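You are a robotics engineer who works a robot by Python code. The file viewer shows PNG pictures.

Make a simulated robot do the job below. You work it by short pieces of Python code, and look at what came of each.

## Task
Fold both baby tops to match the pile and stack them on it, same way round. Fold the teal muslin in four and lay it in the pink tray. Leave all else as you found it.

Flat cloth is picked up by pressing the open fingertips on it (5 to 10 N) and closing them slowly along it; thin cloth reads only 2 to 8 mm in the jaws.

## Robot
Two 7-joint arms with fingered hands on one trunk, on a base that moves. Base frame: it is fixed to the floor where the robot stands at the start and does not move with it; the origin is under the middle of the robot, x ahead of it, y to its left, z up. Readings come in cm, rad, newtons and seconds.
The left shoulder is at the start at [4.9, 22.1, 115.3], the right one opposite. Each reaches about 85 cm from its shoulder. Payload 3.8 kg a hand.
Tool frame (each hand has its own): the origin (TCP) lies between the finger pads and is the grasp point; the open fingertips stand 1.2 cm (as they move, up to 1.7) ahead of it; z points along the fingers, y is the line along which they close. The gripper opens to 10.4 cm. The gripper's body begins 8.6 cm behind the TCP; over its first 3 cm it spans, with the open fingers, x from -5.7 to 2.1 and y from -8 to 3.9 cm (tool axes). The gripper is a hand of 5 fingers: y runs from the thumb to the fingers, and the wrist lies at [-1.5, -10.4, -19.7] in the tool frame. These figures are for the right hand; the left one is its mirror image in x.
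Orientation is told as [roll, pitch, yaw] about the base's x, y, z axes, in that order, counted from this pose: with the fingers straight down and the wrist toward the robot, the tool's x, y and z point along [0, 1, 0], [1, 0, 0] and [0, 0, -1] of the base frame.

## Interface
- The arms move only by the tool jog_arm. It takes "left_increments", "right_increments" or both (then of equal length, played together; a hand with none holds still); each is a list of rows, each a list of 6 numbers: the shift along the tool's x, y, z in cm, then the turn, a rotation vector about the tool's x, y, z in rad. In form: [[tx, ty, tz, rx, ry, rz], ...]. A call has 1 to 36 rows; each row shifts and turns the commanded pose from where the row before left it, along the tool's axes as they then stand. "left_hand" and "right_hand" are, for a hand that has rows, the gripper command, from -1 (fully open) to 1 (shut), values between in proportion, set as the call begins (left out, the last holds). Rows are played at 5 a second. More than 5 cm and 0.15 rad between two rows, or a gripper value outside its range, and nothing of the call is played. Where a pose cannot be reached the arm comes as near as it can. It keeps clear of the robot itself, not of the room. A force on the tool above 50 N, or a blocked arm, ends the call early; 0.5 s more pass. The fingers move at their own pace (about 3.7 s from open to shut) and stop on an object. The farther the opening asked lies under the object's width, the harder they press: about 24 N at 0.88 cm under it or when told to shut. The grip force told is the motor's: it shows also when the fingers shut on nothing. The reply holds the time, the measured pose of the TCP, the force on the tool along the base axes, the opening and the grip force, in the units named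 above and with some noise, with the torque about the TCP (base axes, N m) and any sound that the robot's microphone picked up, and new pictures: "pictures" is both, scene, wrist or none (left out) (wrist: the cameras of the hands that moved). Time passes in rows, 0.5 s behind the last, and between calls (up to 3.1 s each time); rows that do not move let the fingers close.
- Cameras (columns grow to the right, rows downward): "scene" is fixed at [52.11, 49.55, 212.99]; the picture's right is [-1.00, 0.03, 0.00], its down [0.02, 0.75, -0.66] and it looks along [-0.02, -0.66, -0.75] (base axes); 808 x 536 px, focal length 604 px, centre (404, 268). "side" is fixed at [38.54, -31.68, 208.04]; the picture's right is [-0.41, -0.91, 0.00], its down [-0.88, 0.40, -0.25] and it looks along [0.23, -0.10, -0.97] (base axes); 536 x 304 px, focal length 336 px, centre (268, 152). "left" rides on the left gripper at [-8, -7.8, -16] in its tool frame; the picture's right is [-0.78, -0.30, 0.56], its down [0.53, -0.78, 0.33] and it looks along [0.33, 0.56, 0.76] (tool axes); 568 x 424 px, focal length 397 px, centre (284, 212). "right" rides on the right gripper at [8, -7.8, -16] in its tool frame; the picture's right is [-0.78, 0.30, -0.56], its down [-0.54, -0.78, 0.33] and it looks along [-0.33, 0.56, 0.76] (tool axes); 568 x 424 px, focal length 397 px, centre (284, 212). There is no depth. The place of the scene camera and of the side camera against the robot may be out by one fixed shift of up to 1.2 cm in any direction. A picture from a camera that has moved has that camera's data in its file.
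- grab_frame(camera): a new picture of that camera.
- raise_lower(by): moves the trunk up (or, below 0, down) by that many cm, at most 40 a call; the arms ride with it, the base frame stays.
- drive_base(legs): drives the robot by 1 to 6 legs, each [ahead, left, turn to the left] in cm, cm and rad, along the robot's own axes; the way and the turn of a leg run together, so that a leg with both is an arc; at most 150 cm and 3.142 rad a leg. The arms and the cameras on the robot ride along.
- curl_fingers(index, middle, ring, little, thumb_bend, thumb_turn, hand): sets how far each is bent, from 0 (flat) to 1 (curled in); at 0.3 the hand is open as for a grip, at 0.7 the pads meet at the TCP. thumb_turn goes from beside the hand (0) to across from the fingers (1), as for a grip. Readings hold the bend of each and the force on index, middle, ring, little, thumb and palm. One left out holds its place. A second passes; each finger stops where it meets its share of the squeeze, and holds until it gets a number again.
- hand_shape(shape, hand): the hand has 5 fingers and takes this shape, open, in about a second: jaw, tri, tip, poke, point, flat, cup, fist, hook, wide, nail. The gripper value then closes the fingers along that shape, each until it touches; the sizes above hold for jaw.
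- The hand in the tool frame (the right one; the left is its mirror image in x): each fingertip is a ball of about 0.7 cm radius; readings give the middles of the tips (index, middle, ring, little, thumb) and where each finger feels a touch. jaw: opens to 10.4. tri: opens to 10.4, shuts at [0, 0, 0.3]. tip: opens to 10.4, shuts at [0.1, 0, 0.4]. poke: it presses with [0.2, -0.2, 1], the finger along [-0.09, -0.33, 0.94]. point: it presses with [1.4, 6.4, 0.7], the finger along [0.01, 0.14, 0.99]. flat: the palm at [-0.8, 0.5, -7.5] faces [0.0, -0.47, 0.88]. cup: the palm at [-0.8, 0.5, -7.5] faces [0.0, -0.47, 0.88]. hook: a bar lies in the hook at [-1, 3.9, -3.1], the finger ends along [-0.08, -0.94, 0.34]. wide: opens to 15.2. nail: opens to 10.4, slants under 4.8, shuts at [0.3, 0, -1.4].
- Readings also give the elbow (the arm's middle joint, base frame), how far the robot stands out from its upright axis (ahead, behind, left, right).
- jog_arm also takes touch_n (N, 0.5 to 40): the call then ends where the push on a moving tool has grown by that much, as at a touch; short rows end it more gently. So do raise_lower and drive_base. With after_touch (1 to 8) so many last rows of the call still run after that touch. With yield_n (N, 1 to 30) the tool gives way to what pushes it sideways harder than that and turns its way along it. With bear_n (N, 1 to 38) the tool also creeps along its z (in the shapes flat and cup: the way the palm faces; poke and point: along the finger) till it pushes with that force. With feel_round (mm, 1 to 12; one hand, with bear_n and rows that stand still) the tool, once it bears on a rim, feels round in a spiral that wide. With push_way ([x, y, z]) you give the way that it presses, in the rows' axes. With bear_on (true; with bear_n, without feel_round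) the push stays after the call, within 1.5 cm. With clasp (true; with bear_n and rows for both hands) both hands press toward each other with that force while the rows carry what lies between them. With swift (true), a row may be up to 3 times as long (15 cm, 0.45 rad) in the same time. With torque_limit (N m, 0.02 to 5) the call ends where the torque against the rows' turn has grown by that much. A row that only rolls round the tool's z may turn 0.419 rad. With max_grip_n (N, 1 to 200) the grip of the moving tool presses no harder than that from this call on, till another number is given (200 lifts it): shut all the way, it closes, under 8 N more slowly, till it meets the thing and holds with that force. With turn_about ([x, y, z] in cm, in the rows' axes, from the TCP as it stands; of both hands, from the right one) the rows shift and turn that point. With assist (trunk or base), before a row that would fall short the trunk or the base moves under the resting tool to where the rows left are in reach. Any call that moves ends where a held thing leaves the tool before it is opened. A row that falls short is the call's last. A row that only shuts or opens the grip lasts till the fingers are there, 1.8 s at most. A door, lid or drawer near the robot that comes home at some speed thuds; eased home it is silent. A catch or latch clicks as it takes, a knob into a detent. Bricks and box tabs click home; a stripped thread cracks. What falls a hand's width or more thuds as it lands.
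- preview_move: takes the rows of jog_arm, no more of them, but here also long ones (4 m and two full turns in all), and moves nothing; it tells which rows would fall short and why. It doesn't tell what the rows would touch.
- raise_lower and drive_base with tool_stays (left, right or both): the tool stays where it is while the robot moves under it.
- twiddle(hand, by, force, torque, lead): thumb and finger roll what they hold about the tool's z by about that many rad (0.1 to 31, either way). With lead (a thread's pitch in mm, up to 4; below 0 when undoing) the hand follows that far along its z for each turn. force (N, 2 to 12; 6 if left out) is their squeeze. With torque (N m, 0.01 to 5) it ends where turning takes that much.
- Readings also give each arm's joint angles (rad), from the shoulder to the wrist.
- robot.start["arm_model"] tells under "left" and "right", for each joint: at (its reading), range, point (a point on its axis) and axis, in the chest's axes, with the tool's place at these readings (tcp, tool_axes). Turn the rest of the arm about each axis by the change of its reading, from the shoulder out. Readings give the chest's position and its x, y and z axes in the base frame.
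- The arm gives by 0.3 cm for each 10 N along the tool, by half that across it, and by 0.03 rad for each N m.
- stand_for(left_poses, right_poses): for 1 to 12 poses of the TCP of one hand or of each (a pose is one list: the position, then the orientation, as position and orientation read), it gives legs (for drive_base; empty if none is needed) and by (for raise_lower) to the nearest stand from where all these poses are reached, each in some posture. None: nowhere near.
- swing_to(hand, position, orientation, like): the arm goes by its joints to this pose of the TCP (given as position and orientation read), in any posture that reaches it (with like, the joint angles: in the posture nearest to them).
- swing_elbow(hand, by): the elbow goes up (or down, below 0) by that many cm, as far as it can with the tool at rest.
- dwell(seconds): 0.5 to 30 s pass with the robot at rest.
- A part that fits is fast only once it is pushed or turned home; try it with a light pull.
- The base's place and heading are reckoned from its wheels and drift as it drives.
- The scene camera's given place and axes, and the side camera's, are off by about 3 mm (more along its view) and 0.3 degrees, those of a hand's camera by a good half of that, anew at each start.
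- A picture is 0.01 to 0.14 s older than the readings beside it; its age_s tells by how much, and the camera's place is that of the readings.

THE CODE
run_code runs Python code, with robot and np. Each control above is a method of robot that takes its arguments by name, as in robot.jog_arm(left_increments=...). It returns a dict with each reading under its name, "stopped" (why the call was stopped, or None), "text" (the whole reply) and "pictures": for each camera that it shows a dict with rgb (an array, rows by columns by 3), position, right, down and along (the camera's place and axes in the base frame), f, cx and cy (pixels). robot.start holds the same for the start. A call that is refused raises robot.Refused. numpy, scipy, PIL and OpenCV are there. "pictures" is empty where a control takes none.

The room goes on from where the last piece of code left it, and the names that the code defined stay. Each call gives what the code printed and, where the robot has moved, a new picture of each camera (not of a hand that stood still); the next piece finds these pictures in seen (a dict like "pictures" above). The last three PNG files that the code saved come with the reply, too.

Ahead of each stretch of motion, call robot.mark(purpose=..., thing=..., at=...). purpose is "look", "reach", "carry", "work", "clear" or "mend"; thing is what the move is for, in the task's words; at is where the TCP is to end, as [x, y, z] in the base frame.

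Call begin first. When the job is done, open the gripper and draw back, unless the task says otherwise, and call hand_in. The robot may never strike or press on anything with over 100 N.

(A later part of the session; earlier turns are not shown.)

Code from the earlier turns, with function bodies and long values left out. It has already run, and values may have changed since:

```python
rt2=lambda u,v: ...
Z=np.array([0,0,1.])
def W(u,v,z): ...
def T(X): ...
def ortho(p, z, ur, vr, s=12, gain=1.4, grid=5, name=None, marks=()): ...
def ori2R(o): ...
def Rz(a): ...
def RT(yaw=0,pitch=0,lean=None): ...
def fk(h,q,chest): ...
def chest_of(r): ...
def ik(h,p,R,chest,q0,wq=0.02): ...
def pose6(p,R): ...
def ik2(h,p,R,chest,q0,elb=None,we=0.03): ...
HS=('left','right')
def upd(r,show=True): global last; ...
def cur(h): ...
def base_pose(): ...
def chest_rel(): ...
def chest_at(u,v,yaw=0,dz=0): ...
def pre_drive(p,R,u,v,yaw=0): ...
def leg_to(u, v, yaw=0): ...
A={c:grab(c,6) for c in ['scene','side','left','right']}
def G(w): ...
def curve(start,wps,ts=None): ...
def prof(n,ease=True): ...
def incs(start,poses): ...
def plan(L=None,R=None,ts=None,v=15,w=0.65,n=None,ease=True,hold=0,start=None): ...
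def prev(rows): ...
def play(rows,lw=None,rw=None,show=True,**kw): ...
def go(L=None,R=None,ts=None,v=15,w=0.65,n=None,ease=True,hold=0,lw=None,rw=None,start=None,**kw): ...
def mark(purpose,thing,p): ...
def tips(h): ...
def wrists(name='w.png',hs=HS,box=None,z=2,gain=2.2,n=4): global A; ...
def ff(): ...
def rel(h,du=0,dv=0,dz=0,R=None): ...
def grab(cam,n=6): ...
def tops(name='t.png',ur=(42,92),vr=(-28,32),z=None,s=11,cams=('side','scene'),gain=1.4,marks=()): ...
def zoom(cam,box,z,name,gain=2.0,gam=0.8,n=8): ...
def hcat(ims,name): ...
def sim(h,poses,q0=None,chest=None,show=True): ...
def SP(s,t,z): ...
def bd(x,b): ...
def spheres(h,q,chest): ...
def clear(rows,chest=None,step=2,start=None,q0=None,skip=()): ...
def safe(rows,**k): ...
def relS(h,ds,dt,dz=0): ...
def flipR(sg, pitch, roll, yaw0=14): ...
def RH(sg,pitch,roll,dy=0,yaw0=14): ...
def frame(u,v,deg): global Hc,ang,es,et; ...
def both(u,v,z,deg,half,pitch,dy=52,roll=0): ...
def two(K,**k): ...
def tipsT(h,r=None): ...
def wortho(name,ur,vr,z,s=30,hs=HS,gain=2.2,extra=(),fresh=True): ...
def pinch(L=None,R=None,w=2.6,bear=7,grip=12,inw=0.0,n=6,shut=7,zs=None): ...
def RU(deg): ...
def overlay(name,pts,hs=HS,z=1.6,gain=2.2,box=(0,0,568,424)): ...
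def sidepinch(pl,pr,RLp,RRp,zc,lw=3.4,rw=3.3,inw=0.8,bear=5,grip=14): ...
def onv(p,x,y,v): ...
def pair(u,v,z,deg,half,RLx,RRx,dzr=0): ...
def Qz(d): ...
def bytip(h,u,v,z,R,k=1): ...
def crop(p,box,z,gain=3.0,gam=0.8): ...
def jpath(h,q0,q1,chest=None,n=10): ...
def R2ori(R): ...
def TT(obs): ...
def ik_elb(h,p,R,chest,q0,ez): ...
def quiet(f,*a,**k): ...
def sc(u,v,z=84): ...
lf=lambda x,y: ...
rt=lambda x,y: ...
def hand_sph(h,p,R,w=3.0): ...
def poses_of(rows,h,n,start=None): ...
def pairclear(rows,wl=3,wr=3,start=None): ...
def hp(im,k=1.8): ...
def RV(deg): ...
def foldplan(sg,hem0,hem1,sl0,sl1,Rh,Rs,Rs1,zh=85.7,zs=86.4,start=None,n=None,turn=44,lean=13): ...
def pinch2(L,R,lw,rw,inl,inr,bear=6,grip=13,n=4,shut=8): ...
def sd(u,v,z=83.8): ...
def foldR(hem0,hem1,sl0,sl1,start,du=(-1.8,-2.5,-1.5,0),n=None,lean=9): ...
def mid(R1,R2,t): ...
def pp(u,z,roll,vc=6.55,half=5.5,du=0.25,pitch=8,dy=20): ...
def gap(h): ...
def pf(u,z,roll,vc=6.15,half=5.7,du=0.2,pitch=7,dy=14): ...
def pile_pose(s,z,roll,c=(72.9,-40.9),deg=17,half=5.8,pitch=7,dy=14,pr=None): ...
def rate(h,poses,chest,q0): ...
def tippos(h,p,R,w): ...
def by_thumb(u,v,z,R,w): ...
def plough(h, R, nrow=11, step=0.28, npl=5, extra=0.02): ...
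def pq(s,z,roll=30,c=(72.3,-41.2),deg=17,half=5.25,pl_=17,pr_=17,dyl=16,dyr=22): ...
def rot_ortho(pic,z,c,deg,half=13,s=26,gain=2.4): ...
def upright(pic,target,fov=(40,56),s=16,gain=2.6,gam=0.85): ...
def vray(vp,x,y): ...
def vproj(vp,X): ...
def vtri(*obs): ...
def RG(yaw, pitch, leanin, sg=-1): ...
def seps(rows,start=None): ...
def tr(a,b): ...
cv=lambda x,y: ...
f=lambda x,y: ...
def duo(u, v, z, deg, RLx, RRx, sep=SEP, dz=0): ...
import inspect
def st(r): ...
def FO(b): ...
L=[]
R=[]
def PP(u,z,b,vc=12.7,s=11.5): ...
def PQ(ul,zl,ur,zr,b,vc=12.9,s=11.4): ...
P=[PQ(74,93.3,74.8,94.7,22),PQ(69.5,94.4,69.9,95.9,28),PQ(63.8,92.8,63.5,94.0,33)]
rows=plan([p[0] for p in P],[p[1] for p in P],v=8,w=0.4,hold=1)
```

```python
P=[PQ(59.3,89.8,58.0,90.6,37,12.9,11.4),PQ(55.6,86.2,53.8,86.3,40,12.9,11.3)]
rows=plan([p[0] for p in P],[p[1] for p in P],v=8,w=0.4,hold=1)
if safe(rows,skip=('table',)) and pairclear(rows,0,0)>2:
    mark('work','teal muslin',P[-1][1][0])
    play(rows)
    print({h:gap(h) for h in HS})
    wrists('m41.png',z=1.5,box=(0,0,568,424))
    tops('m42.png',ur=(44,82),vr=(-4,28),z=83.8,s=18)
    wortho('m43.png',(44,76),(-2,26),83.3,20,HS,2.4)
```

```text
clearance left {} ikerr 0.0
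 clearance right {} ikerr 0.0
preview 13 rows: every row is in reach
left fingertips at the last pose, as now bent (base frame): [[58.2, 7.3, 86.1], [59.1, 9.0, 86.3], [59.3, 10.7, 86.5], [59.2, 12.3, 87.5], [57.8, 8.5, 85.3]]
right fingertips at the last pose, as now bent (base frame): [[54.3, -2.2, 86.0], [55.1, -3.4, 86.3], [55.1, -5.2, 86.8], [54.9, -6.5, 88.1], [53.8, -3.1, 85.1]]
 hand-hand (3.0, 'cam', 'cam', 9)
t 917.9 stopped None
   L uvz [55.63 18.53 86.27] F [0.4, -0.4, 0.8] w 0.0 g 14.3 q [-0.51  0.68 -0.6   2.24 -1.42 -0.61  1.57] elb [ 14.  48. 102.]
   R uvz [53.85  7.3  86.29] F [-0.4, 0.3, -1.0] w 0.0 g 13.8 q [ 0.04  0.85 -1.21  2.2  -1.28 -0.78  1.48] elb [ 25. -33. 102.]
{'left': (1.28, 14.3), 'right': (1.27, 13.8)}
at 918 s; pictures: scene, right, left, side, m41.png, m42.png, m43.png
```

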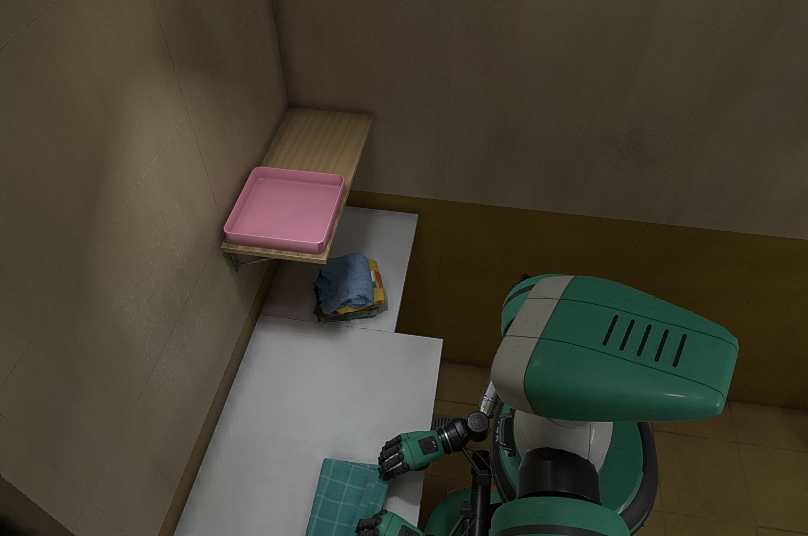

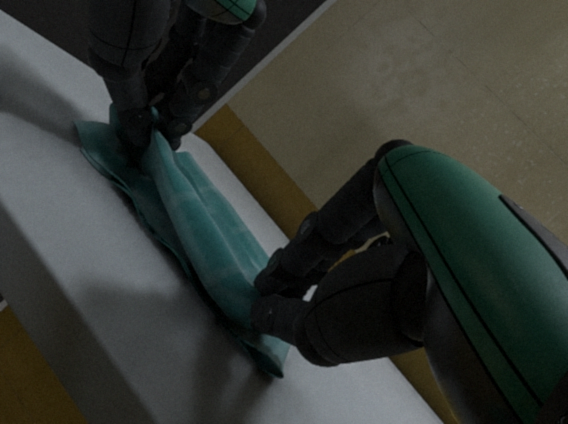

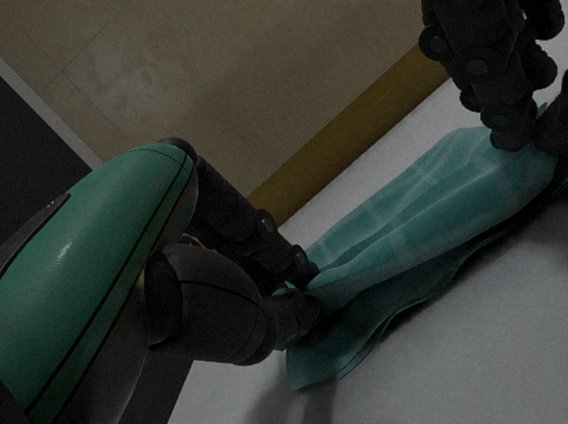

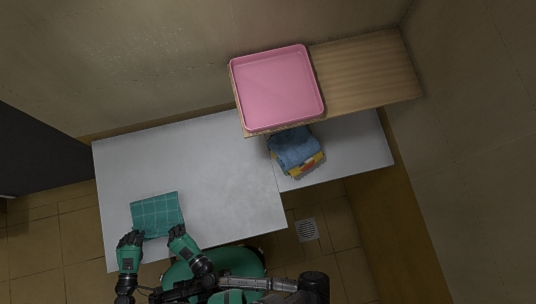

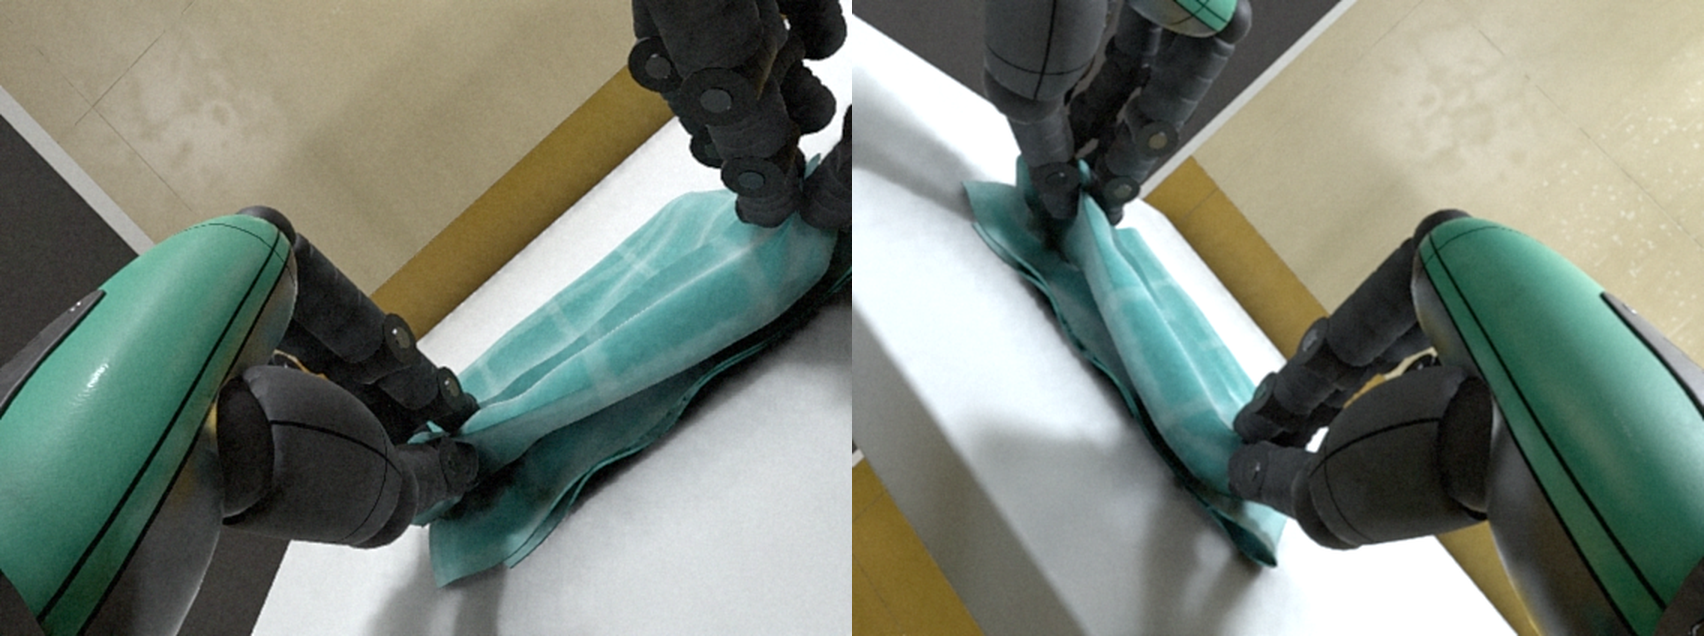

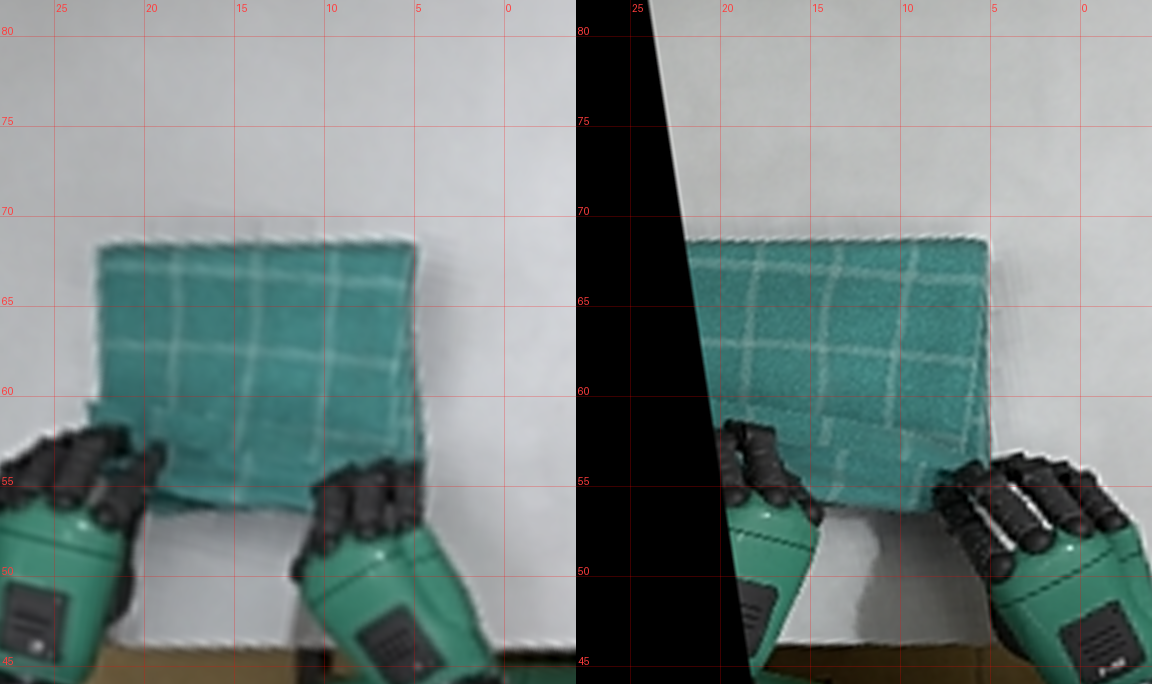

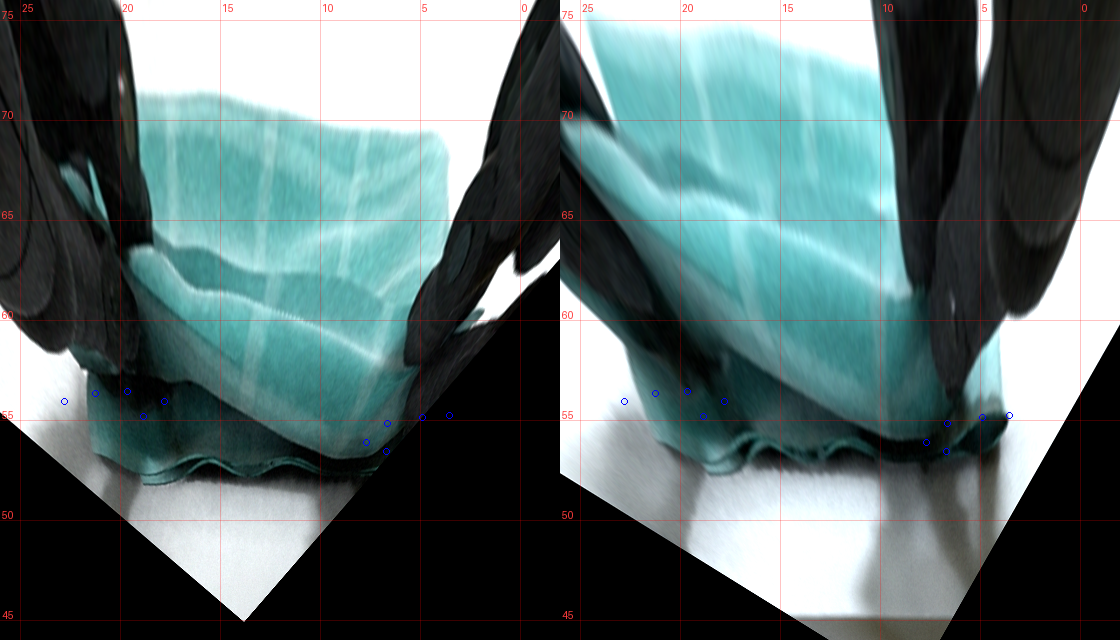

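```python
P=[PQ(60.5,93.5,59.6,94.4,34),PQ(69,96.6,69,97.7,24),PQ(77.5,92.6,78.3,93.6,16)]
rows1=plan([p[0] for p in P],[p[1] for p in P],v=11,w=0.45)
s1={'left':P[-1][0],'right':P[-1][1]}
P2=[PQ(75,91.8,75.8,92.9,22),PQ(69.8,92.6,70.2,93.9,28),PQ(64.5,90.8,64.0,91.7,34),PQ(61.0,87.6,59.8,87.9,38)]
rows2=plan([p[0] for p in P2],[p[1] for p in P2],v=9,w=0.45,hold=1,start=s1)
rows={h:rows1[h]+rows2[h] for h in HS}
print(len(rows1['left']),len(rows2['left']))
if safe(rows1,skip=('table',)) and clear(rows,skip=('table',)) and pairclear(rows,0,0)>2:
    mark('mend','teal muslin',P2[-1][1][0])
    r=play(rows1,show=False)
    if not r['stopped']: play(rows2)
    print({h:gap(h) for h in HS})
    wrists('m44.png',z=1.5,box=(0,0,568,424))
    tops('m45.png',ur=(44,82),vr=(-4,28),z=83.8,s=18)
```

```text
18 20
 clearance left {} ikerr 0.0
 clearance right {} ikerr 0.0
preview 18 rows: every row is in reach
left fingertips at the last pose, as now bent (base frame): [[79.6, 3.5, 92.4], [80.6, 5.2, 92.4], [80.9, 6.8, 92.6], [81.3, 8.4, 93.7], [79.0, 4.7, 91.9]]
right fingertips at the last pose, as now bent (base frame): [[78.2, -6.7, 93.4], [79.0, -7.8, 93.3], [79.3, -9.7, 93.6], [79.7, -11.1, 94.8], [77.4, -7.6, 92.8]]
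 clearance left {} ikerr 0.0
 clearance right {} ikerr 0.0
 hand-hand (2.8, 'cam', 'cam', 0)
t 926.1 stopped None
   L uvz [61.05 18.65 87.62] F [0.4, 0.1, 0.5] w 0.0 g 13.6 q [-0.43  0.53 -0.47  2.22 -1.04 -0.45  1.2 ] elb [15. 45. 99.]
   R uvz [59.76  7.21 87.97] F [-0.3, 0.6, -1.1] w 0.0 g 14.0 q [ 0.01  0.76 -0.95  2.18 -1.   -0.58  1.25] elb [ 25. -32. 101.]
{'left': (1.28, 13.6), 'right': (1.27, 14.0)}
at 928 s; pictures: scene, right, left, side, m44.png, m45.png
```

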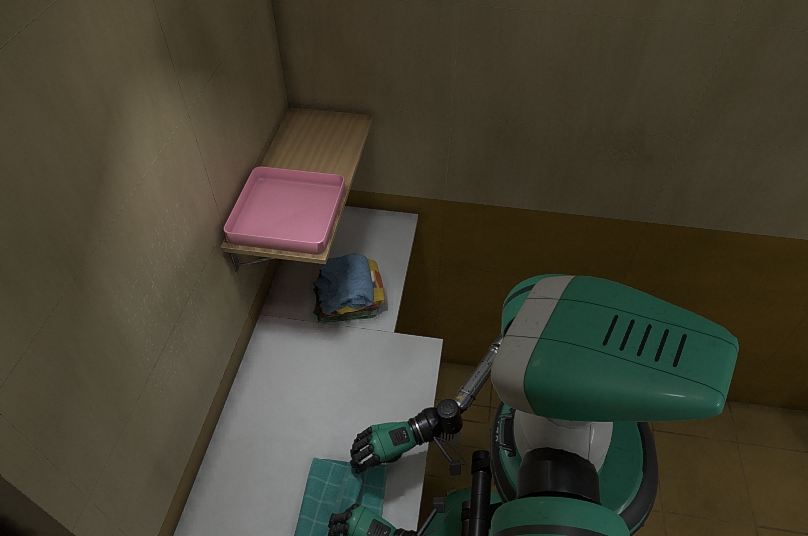

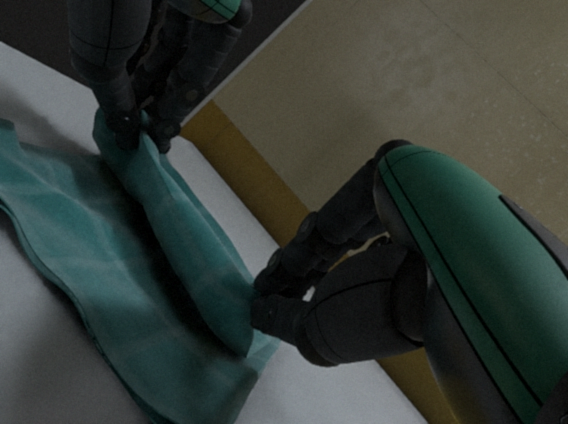

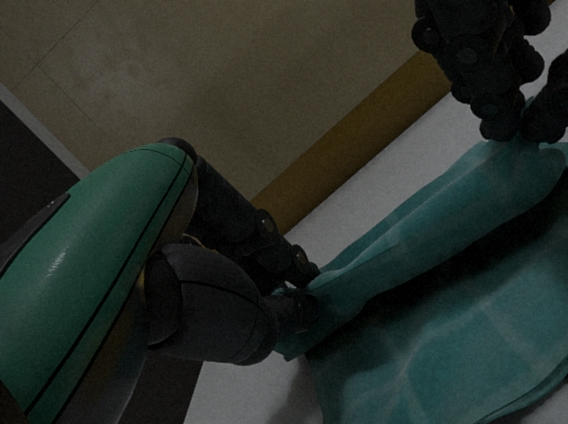

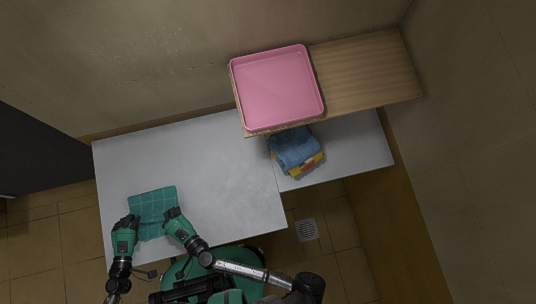

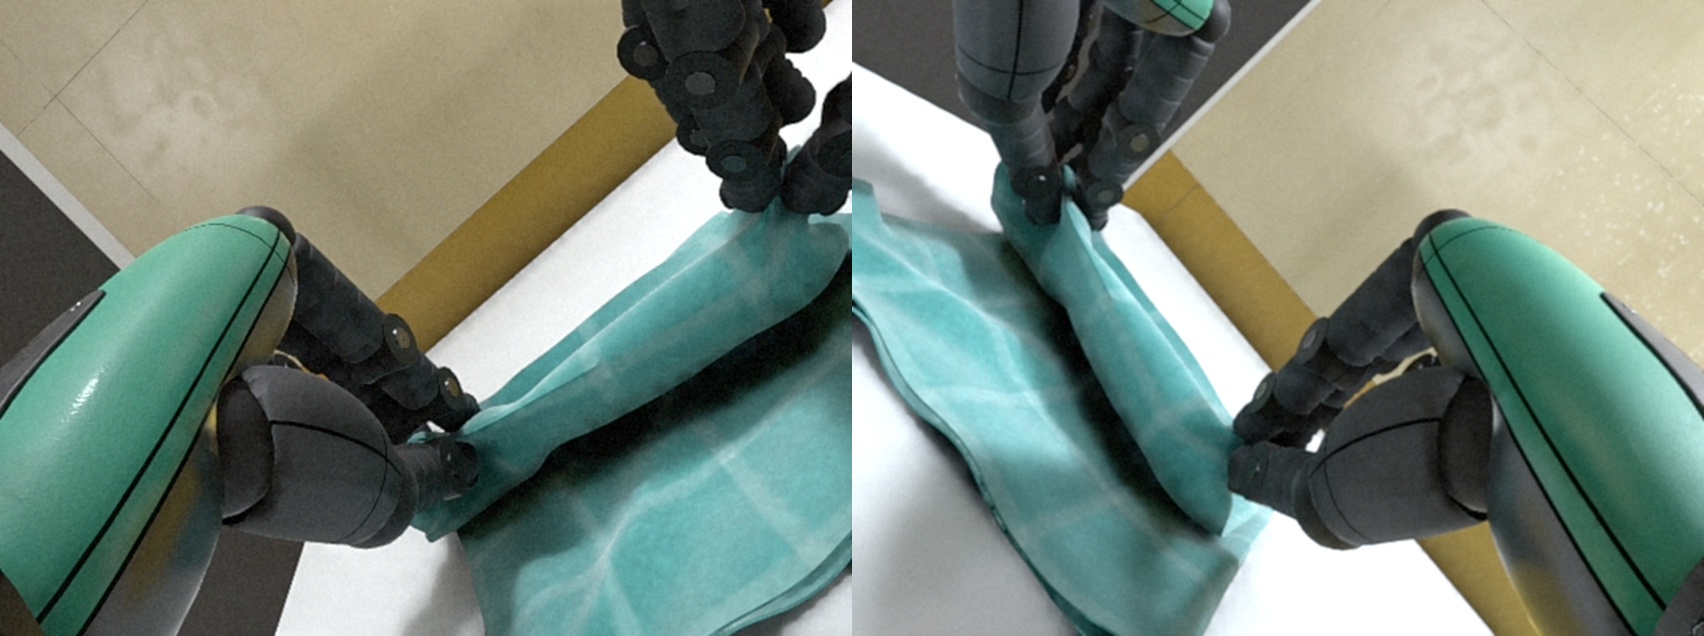

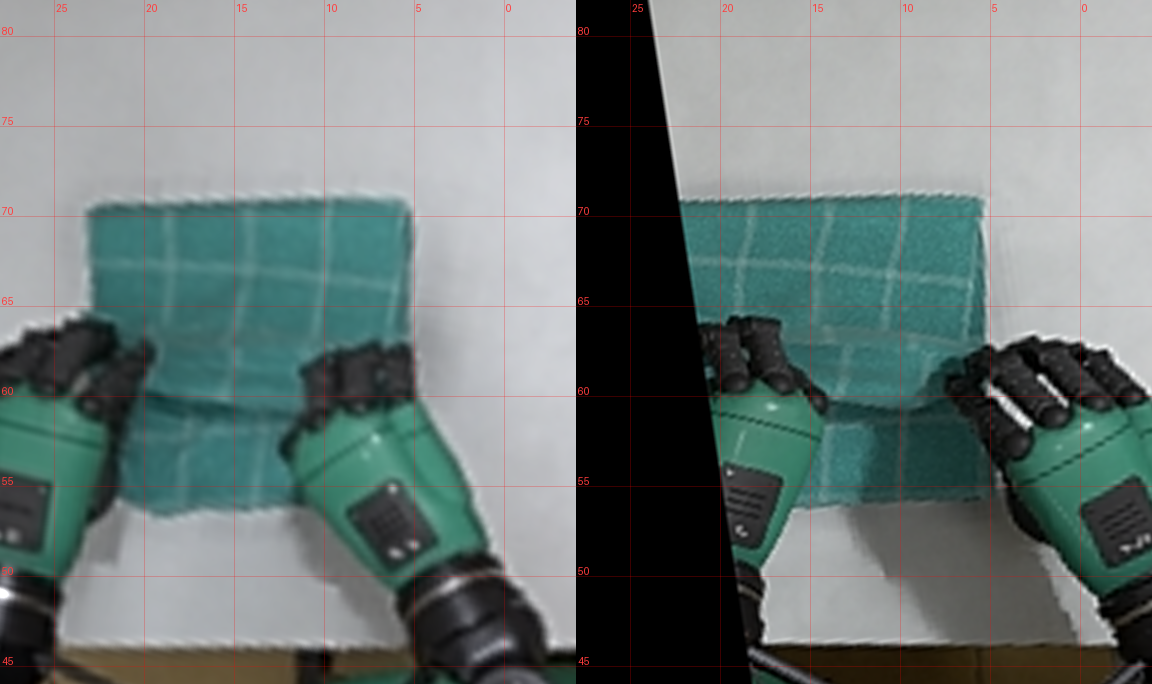

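```python
P=[PQ(60.0,86.9,58.7,87.0,34,12.1,11.4)]
rows=plan([p[0] for p in P],[p[1] for p in P],v=4,w=0.3,hold=1)
if safe(rows,skip=('table',)):
    mark('work','teal muslin',P[-1][1][0])
    play(rows,show=False)
    mark('clear','teal muslin',W(57.7,6.4,87))
    P=[PQ(59.0,86.9,57.7,87.0,32,12.1,11.6)]
    play(plan([p[0] for p in P],[p[1] for p in P],n=5,hold=2),lw=2.4,rw=2.4)
    print(tipsT('left'),tipsT('right'))
    wrists('m46.png',z=1.5,box=(0,0,568,424))
    tops('m47.png',ur=(44,82),vr=(-4,28),z=83.8,s=18)
```

```text
clearance left {} ikerr 0.0
 clearance right {} ikerr 0.0
preview 4 rows: every row is in reach
left fingertips at the last pose, as now bent (base frame): [[62.3, 5.8, 86.7], [63.2, 7.5, 86.8], [63.4, 9.2, 87.1], [63.5, 10.8, 88.1], [61.8, 7.0, 86.0]]
right fingertips at the last pose, as now bent (base frame): [[58.9, -3.9, 86.7], [59.7, -5.1, 86.9], [59.8, -7.0, 87.3], [59.7, -8.3, 88.6], [58.3, -4.9, 85.9]]
t 934.3 stopped None
   L uvz [59.04 17.93 86.93] F [0.3, 0.1, 0.5] w 2.51 g 0.1 q [-0.42  0.6  -0.53  2.27 -0.85 -0.56  1.08] elb [ 16.  46. 100.]
   R uvz [57.71  6.2  86.99] F [-0.1, 0.3, -0.9] w 2.45 g 0.0 q [ 0.    0.84 -0.96  2.24 -0.83 -0.6   1.2 ] elb [ 25. -33. 102.]
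[array([60.6 , 16.84, 87.75]), array([61.01, 18.58, 87.84]), array([61.36, 20.06, 88.23]), array([61.19, 21.67, 89.42]), array([57.69, 18.43, 85.46])] [array([58.88,  7.67, 87.78]), array([59.73,  6.33, 88.06]), array([60.42,  4.98, 88.47]), array([60.73,  3.38, 89.82]), array([56.59,  5.31, 85.6 ])]
at 934 s; pictures: scene, right, left, side, m46.png, m47.png
```

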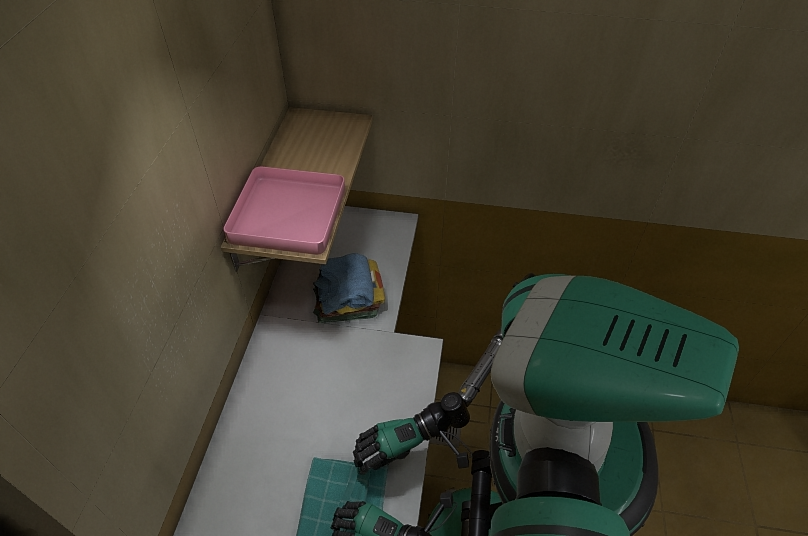

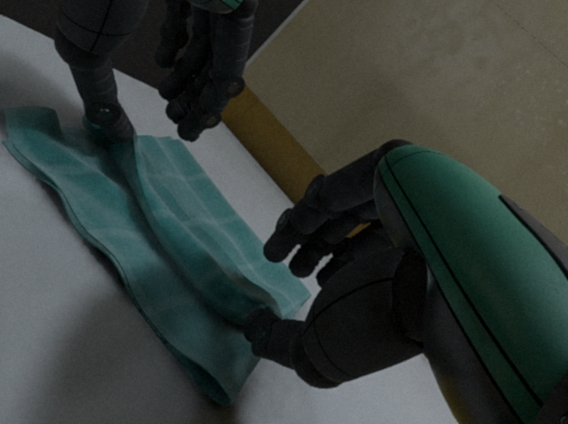

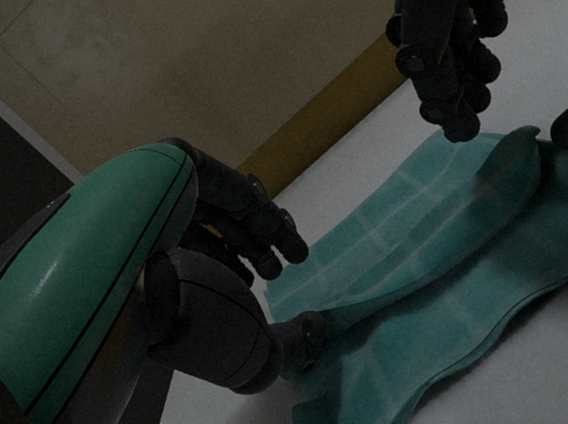

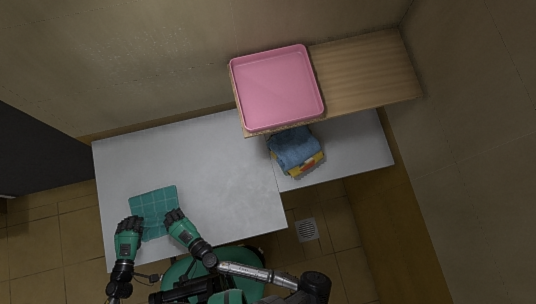

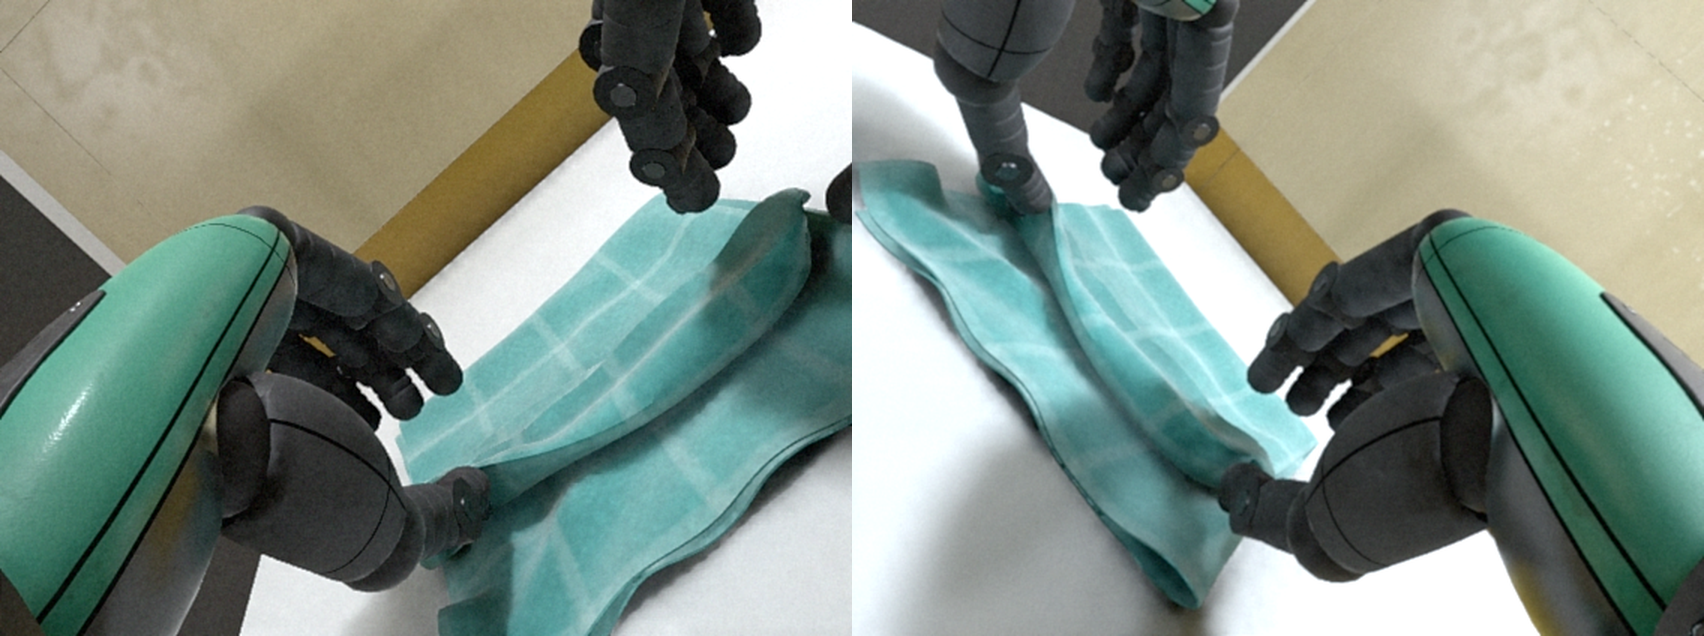

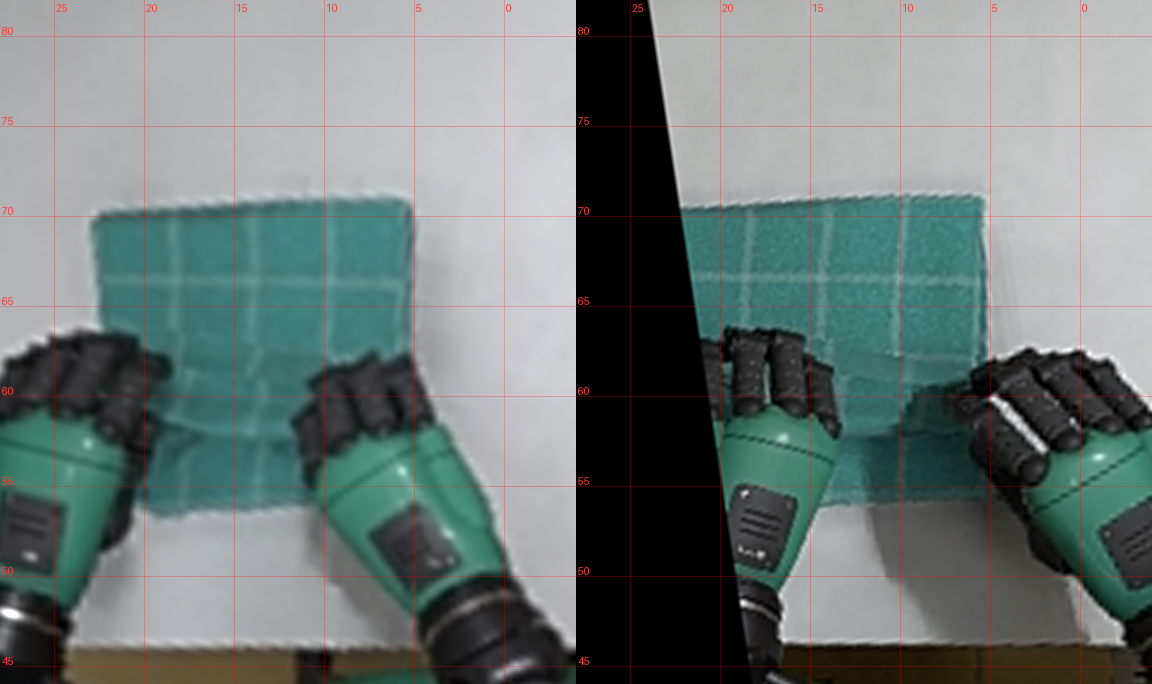

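```python
for h in HS: A[h]=grab(h,8)
iml,vl=upright(A['left'],W(60,12,84.5),40,800,2.6)
imr,vr_=upright(A['right'],W(60,13.5,84.5),44,800,2.6)
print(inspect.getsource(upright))
hcat([iml,imr],'m48.png')
```

```text
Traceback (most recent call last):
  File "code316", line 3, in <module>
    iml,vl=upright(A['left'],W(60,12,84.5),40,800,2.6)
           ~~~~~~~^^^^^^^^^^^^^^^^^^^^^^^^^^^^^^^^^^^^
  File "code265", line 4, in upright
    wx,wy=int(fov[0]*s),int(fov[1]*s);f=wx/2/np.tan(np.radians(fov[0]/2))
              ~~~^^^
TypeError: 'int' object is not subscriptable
at 934 s; pictures: none, as the robot has not moved
```

```python
iml,vl=upright(A['left'],W(60,12,84.5),(56,32),22,2.6)
imr,vr_=upright(A['right'],W(60,13.5,84.5),(56,32),22,2.6)
iml.save('m48.png');imr.save('m49.png')
```

```text
at 934 s; pictures: m48.png, m49.png
```

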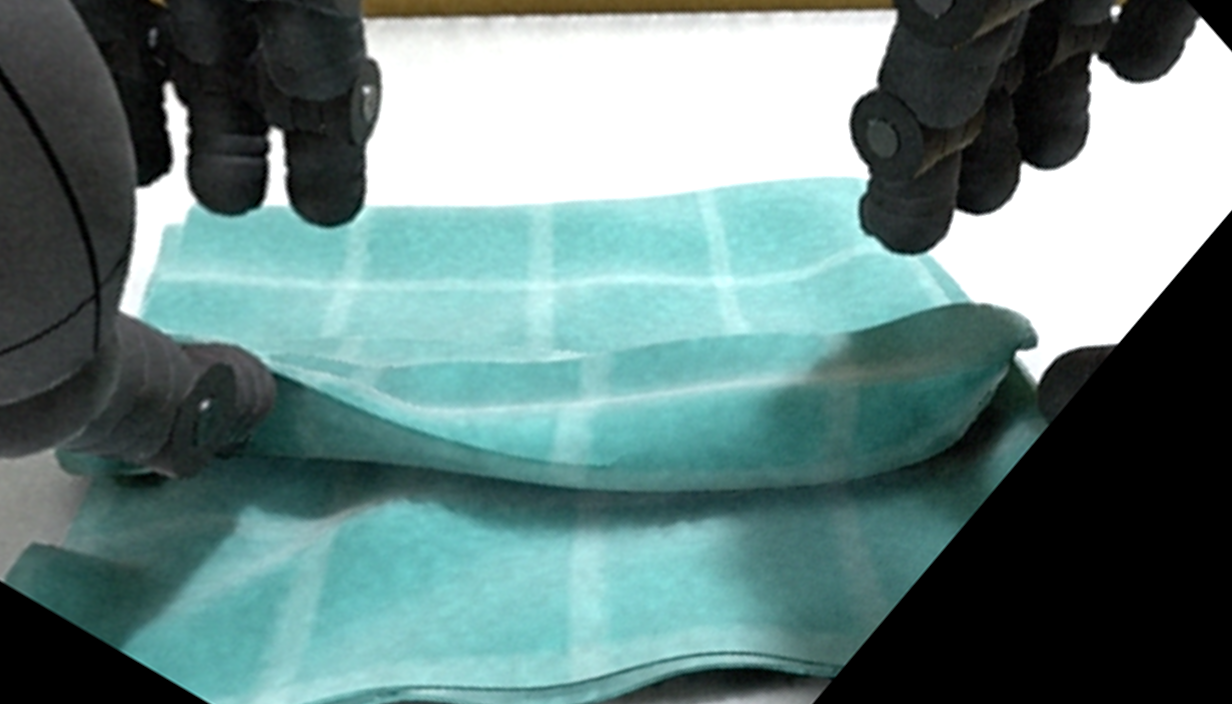

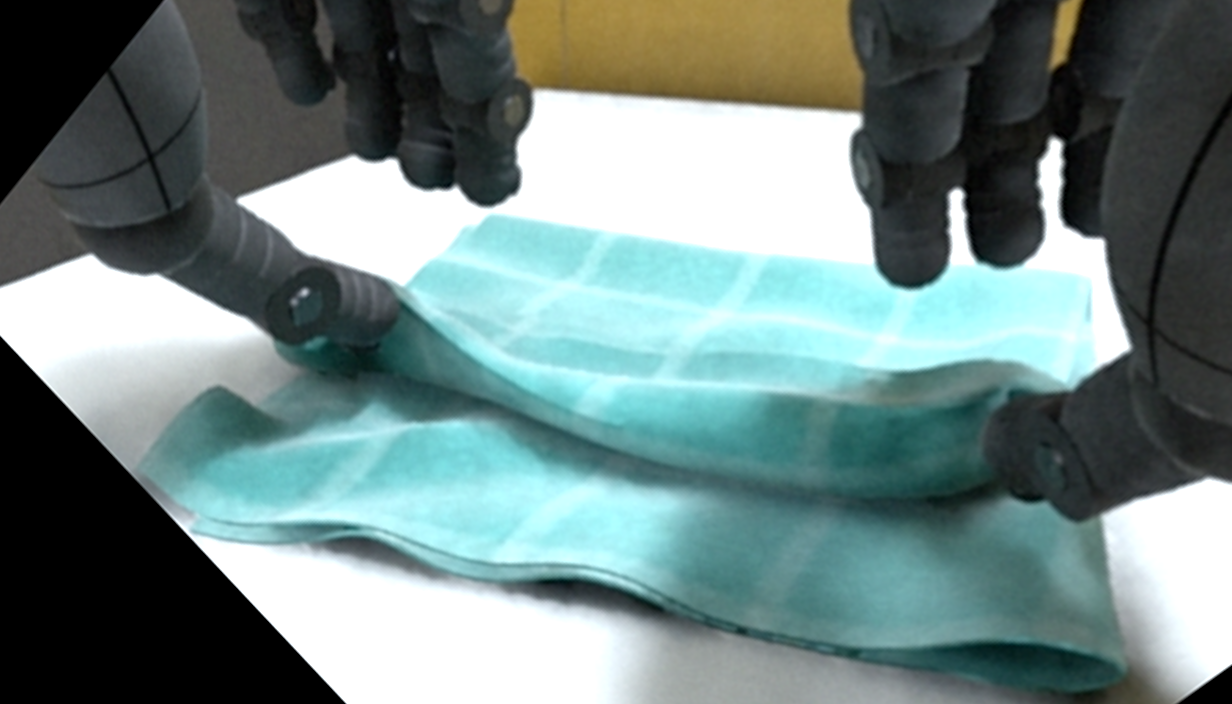

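```python
RLs,RRs=RG(-22,3,17,-1),RG(22,3,17,1)
L=[(W(58.2,18.1,89.2),mid(cur('left')[1],RLs,0.25)),(W(61,18.1,89.6),mid(cur('left')[1],RLs,0.7)),(W(63.9,17.9,87.8),RLs)]
R=[(W(57.0,6.2,89.2),mid(cur('right')[1],RRs,0.25)),(W(60.5,7,89.6),mid(cur('right')[1],RRs,0.7)),(W(63.9,7.6,87.8),RRs)]
rows=plan(L,R,v=8,w=0.5,hold=1)
ok=safe(rows,skip=('table',));d=pairclear(rows,1.5,1.5)
print([ [T(p+Rr@np.array([m*x,y,z])).round(2) for x,y,z in ([0,-.8,.3],[.6,.7,.4],[-1.1,.7,.4],[-2.7,.8,0])] for (p,Rr),m in ((L[-1],-1),(R[-1],1))])
if ok and d>2:
    mark('mend','teal muslin',W(63.9,7.6,84.5))
    play({h:x[:5] for h,x in rows.items()},show=False)
    play({h:x[5:] for h,x in rows.items()},lw=0.6,rw=0.6)
    wrists('m50.png',z=1.5,box=(0,0,568,424))
    wortho('m51.png',(48,74),(0,26),84.0,24,HS,2.4)
```

```text
clearance left {} ikerr 0.0
 clearance right {} ikerr 0.0
preview 14 rows: every row is in reach
left fingertips at the last pose, as now bent (base frame): [[67.4, 4.4, 87.6], [68.3, 5.8, 87.1], [69.2, 7.1, 87.0], [70.3, 8.7, 87.7], [64.4, 7.0, 87.4]]
right fingertips at the last pose, as now bent (base frame): [[66.0, -3.0, 87.7], [66.3, -4.6, 87.2], [66.7, -6.1, 87.0], [67.3, -8.0, 87.8], [62.3, -4.3, 87.4]]
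 hand-hand (3.9, 'cam', 'cam', 0)
[[array([63.14, 18.1 , 87.47]), array([64.31, 17.  , 87.63]), array([64.92, 18.51, 87.13]), array([65.61, 20.01, 87.05])], [array([63.14,  7.4 , 87.47]), array([64.31,  8.5 , 87.63]), array([64.92,  6.99, 87.13]), array([65.61,  5.49, 87.05])]]
t 937.9 stopped None
   L uvz [63.94 17.85 87.8 ] F [0.0, 0.3, 0.2] w 0.5 g 0.1 q [ 0.3   0.82 -0.65  2.11  0.71 -0.96  0.58] elb [ 32.  51. 104.]
   R uvz [63.93  7.68 87.81] F [-0.4, 0.2, -0.6] w 0.81 g 0.1 q [ 0.57  0.72 -0.98  2.05  0.56 -0.99  0.84] elb [ 38. -31. 104.]
at 938 s; pictures: scene, right, left, side, m50.png, m51.png
```

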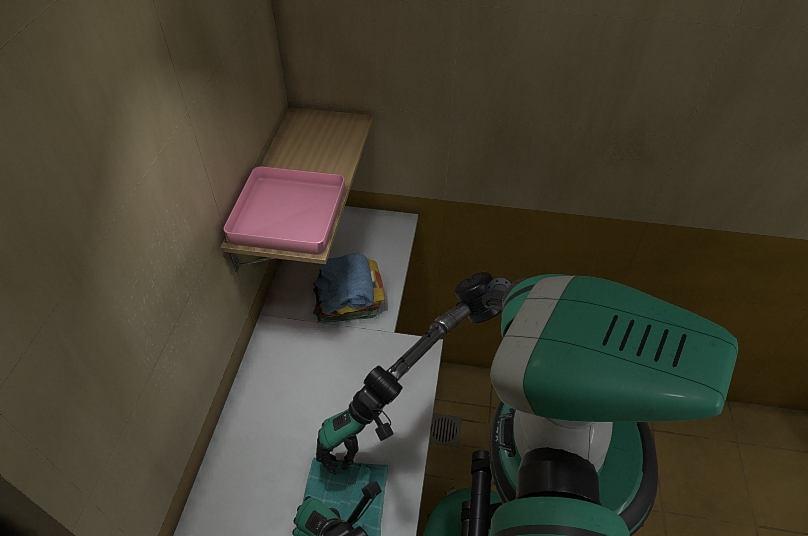

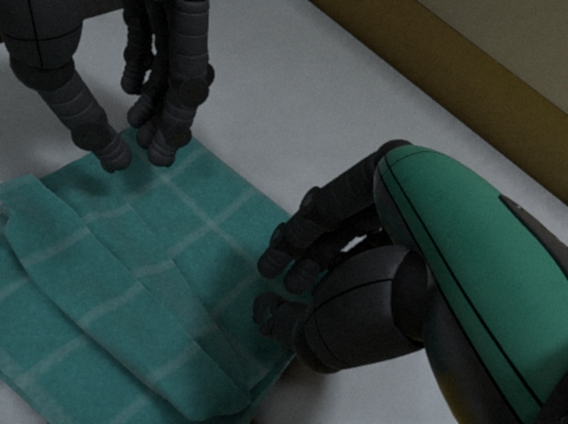

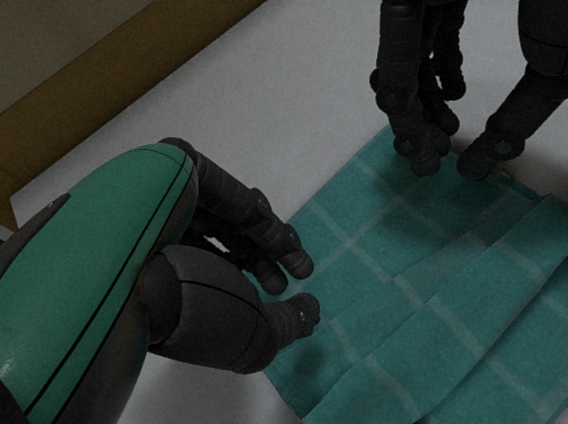

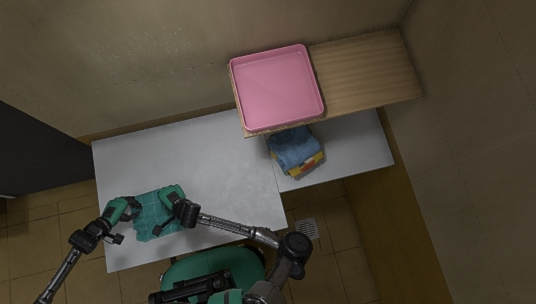

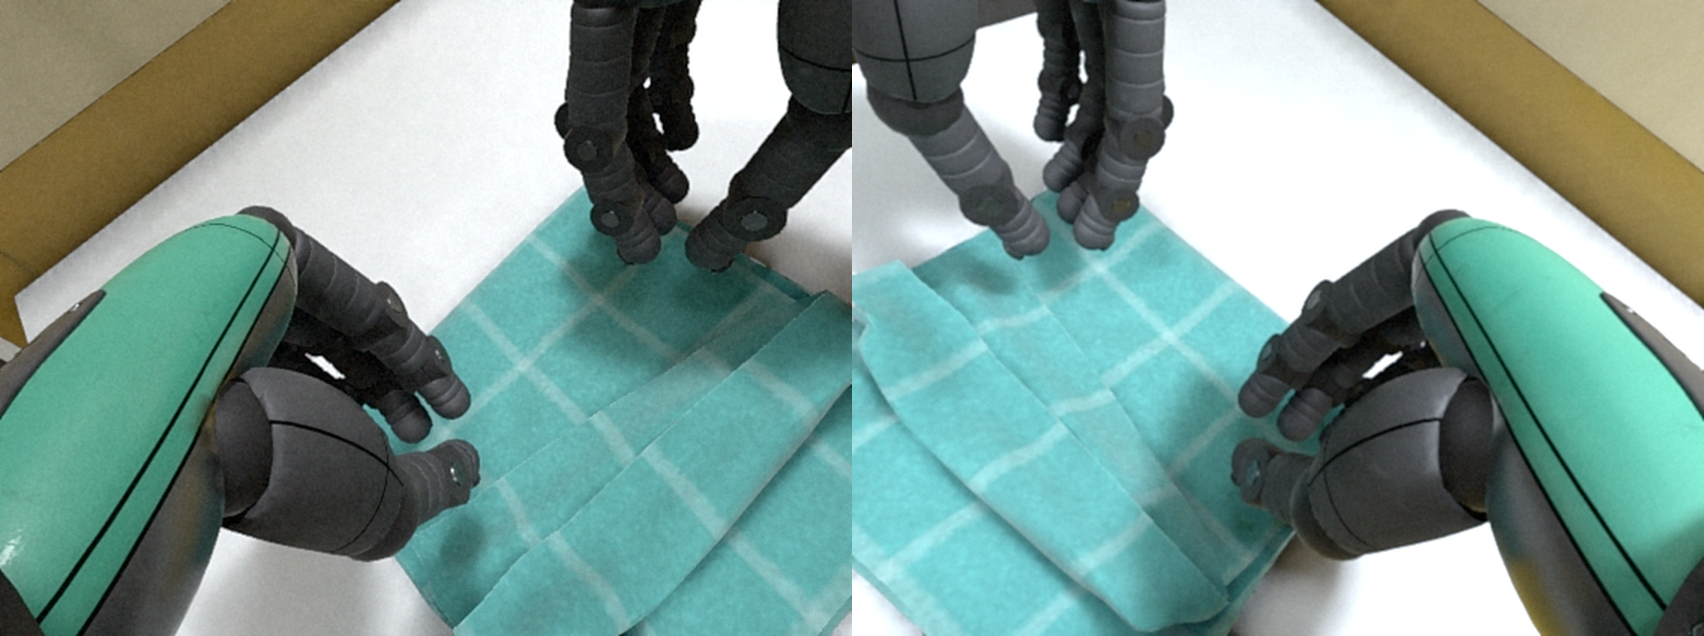

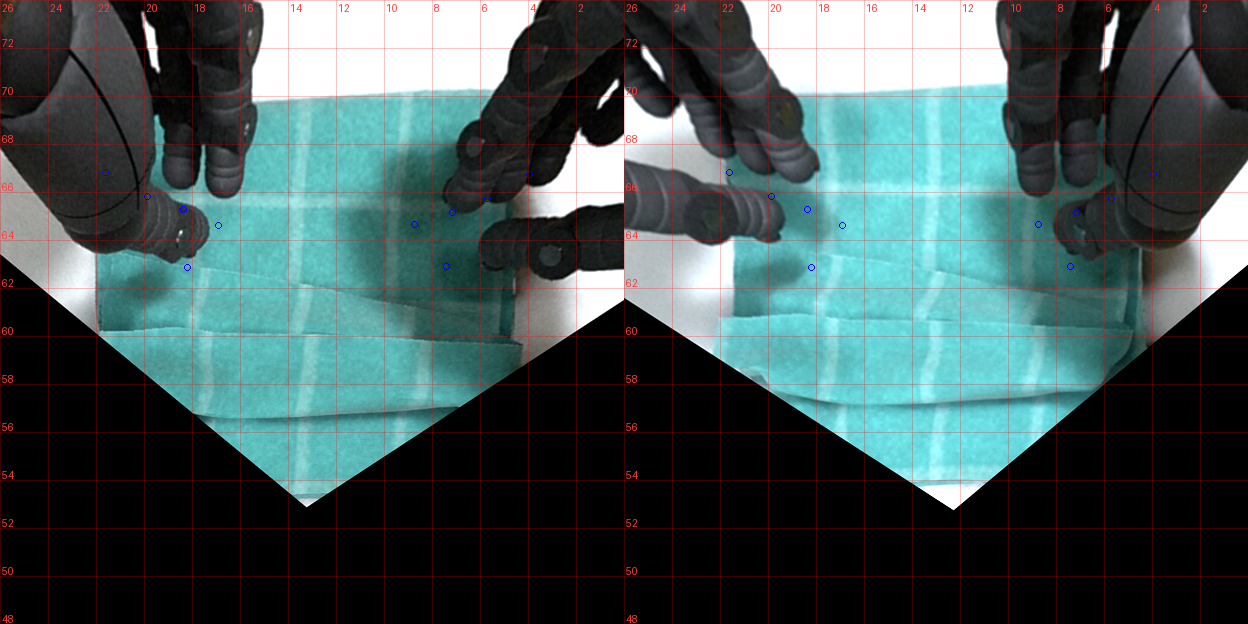

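```python
from scipy.optimize import brentq
def sweep_pose(h,anchor,w,yaw,lean,delta):
    m=1 if h=='right' else -1;s=(w+1.4)/2
    def tips(p):
        R=RG(m*yaw,p,lean,m);return R,R@np.array([0,-s,0.3]),R@np.array([-1.1*m,s,0.41]),R@np.array([-2.75*m,s+0.1,0.02])
    f=lambda p:(lambda R,t,a,b:t[2]-min(a[2],b[2])-delta)(*tips(p))
    p=brentq(f,-20,30);R,t,a,b=tips(p)
    return anchor-a,R,p,T(anchor-a+t)
AN={'left':W(66.7,18.3,83.75),'right':W(65.2,7.6,83.75)}
ws=[0.6]+[min(10.2,0.6+0.56*(i+1)) for i in range(18)]
PS={h:[sweep_pose(h,AN[h],w,23,12,0.15) for w in ws] for h in HS}
for h in HS: print(h,[(round(x[2],1),x[3].round(1)) for x in PS[h][::6]])
rows0=plan([(PS['left'][0][0]+Z*0.4,PS['left'][0][1])],[(PS['right'][0][0]+Z*0.4,PS['right'][0][1])],n=6,hold=3)
s0={h:PS[h][0][:2] for h in HS}
rows={h:incs(s0[h],[x[:2] for x in PS[h][1:]]) for h in HS}
d0=pairclear(rows0,0.6,0.6);d1=pairclear(rows,6,6,s0)
print(safe(rows0,skip=('table',)))
```

```text
left [(5.5, array([64.4, 18.1, 83.9])), (2.0, array([61.3, 19.4, 83.9])), (1.3, array([58.2, 20.7, 83.9])), (0.9, array([55.6, 21.8, 83.9]))]
right [(5.5, array([62.9,  7.8, 83.9])), (2.0, array([59.8,  6.5, 83.9])), (1.3, array([56.7,  5.2, 83.9])), (0.9, array([54.1,  4.1, 83.9]))]
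 hand-hand (3.4, 'cam', 'cam', 5)
 hand-hand (3.5, 'cam', 'cam', 0)
 clearance left {} ikerr 0.0
 clearance right {} ikerr 0.0
preview 9 rows: every row is in reach
left fingertips at the last pose, as now bent (base frame): [[68.0, 4.6, 84.5], [68.9, 6.0, 84.1], [69.8, 7.3, 84.1], [71.0, 8.8, 85.0], [66.6, 6.2, 84.2]]
right fingertips at the last pose, as now bent (base frame): [[65.1, -2.7, 84.5], [65.5, -4.3, 84.2], [65.8, -5.9, 84.1], [66.4, -7.7, 85.1], [63.2, -3.8, 84.4]]
True
at 938 s; pictures: scene, side
```

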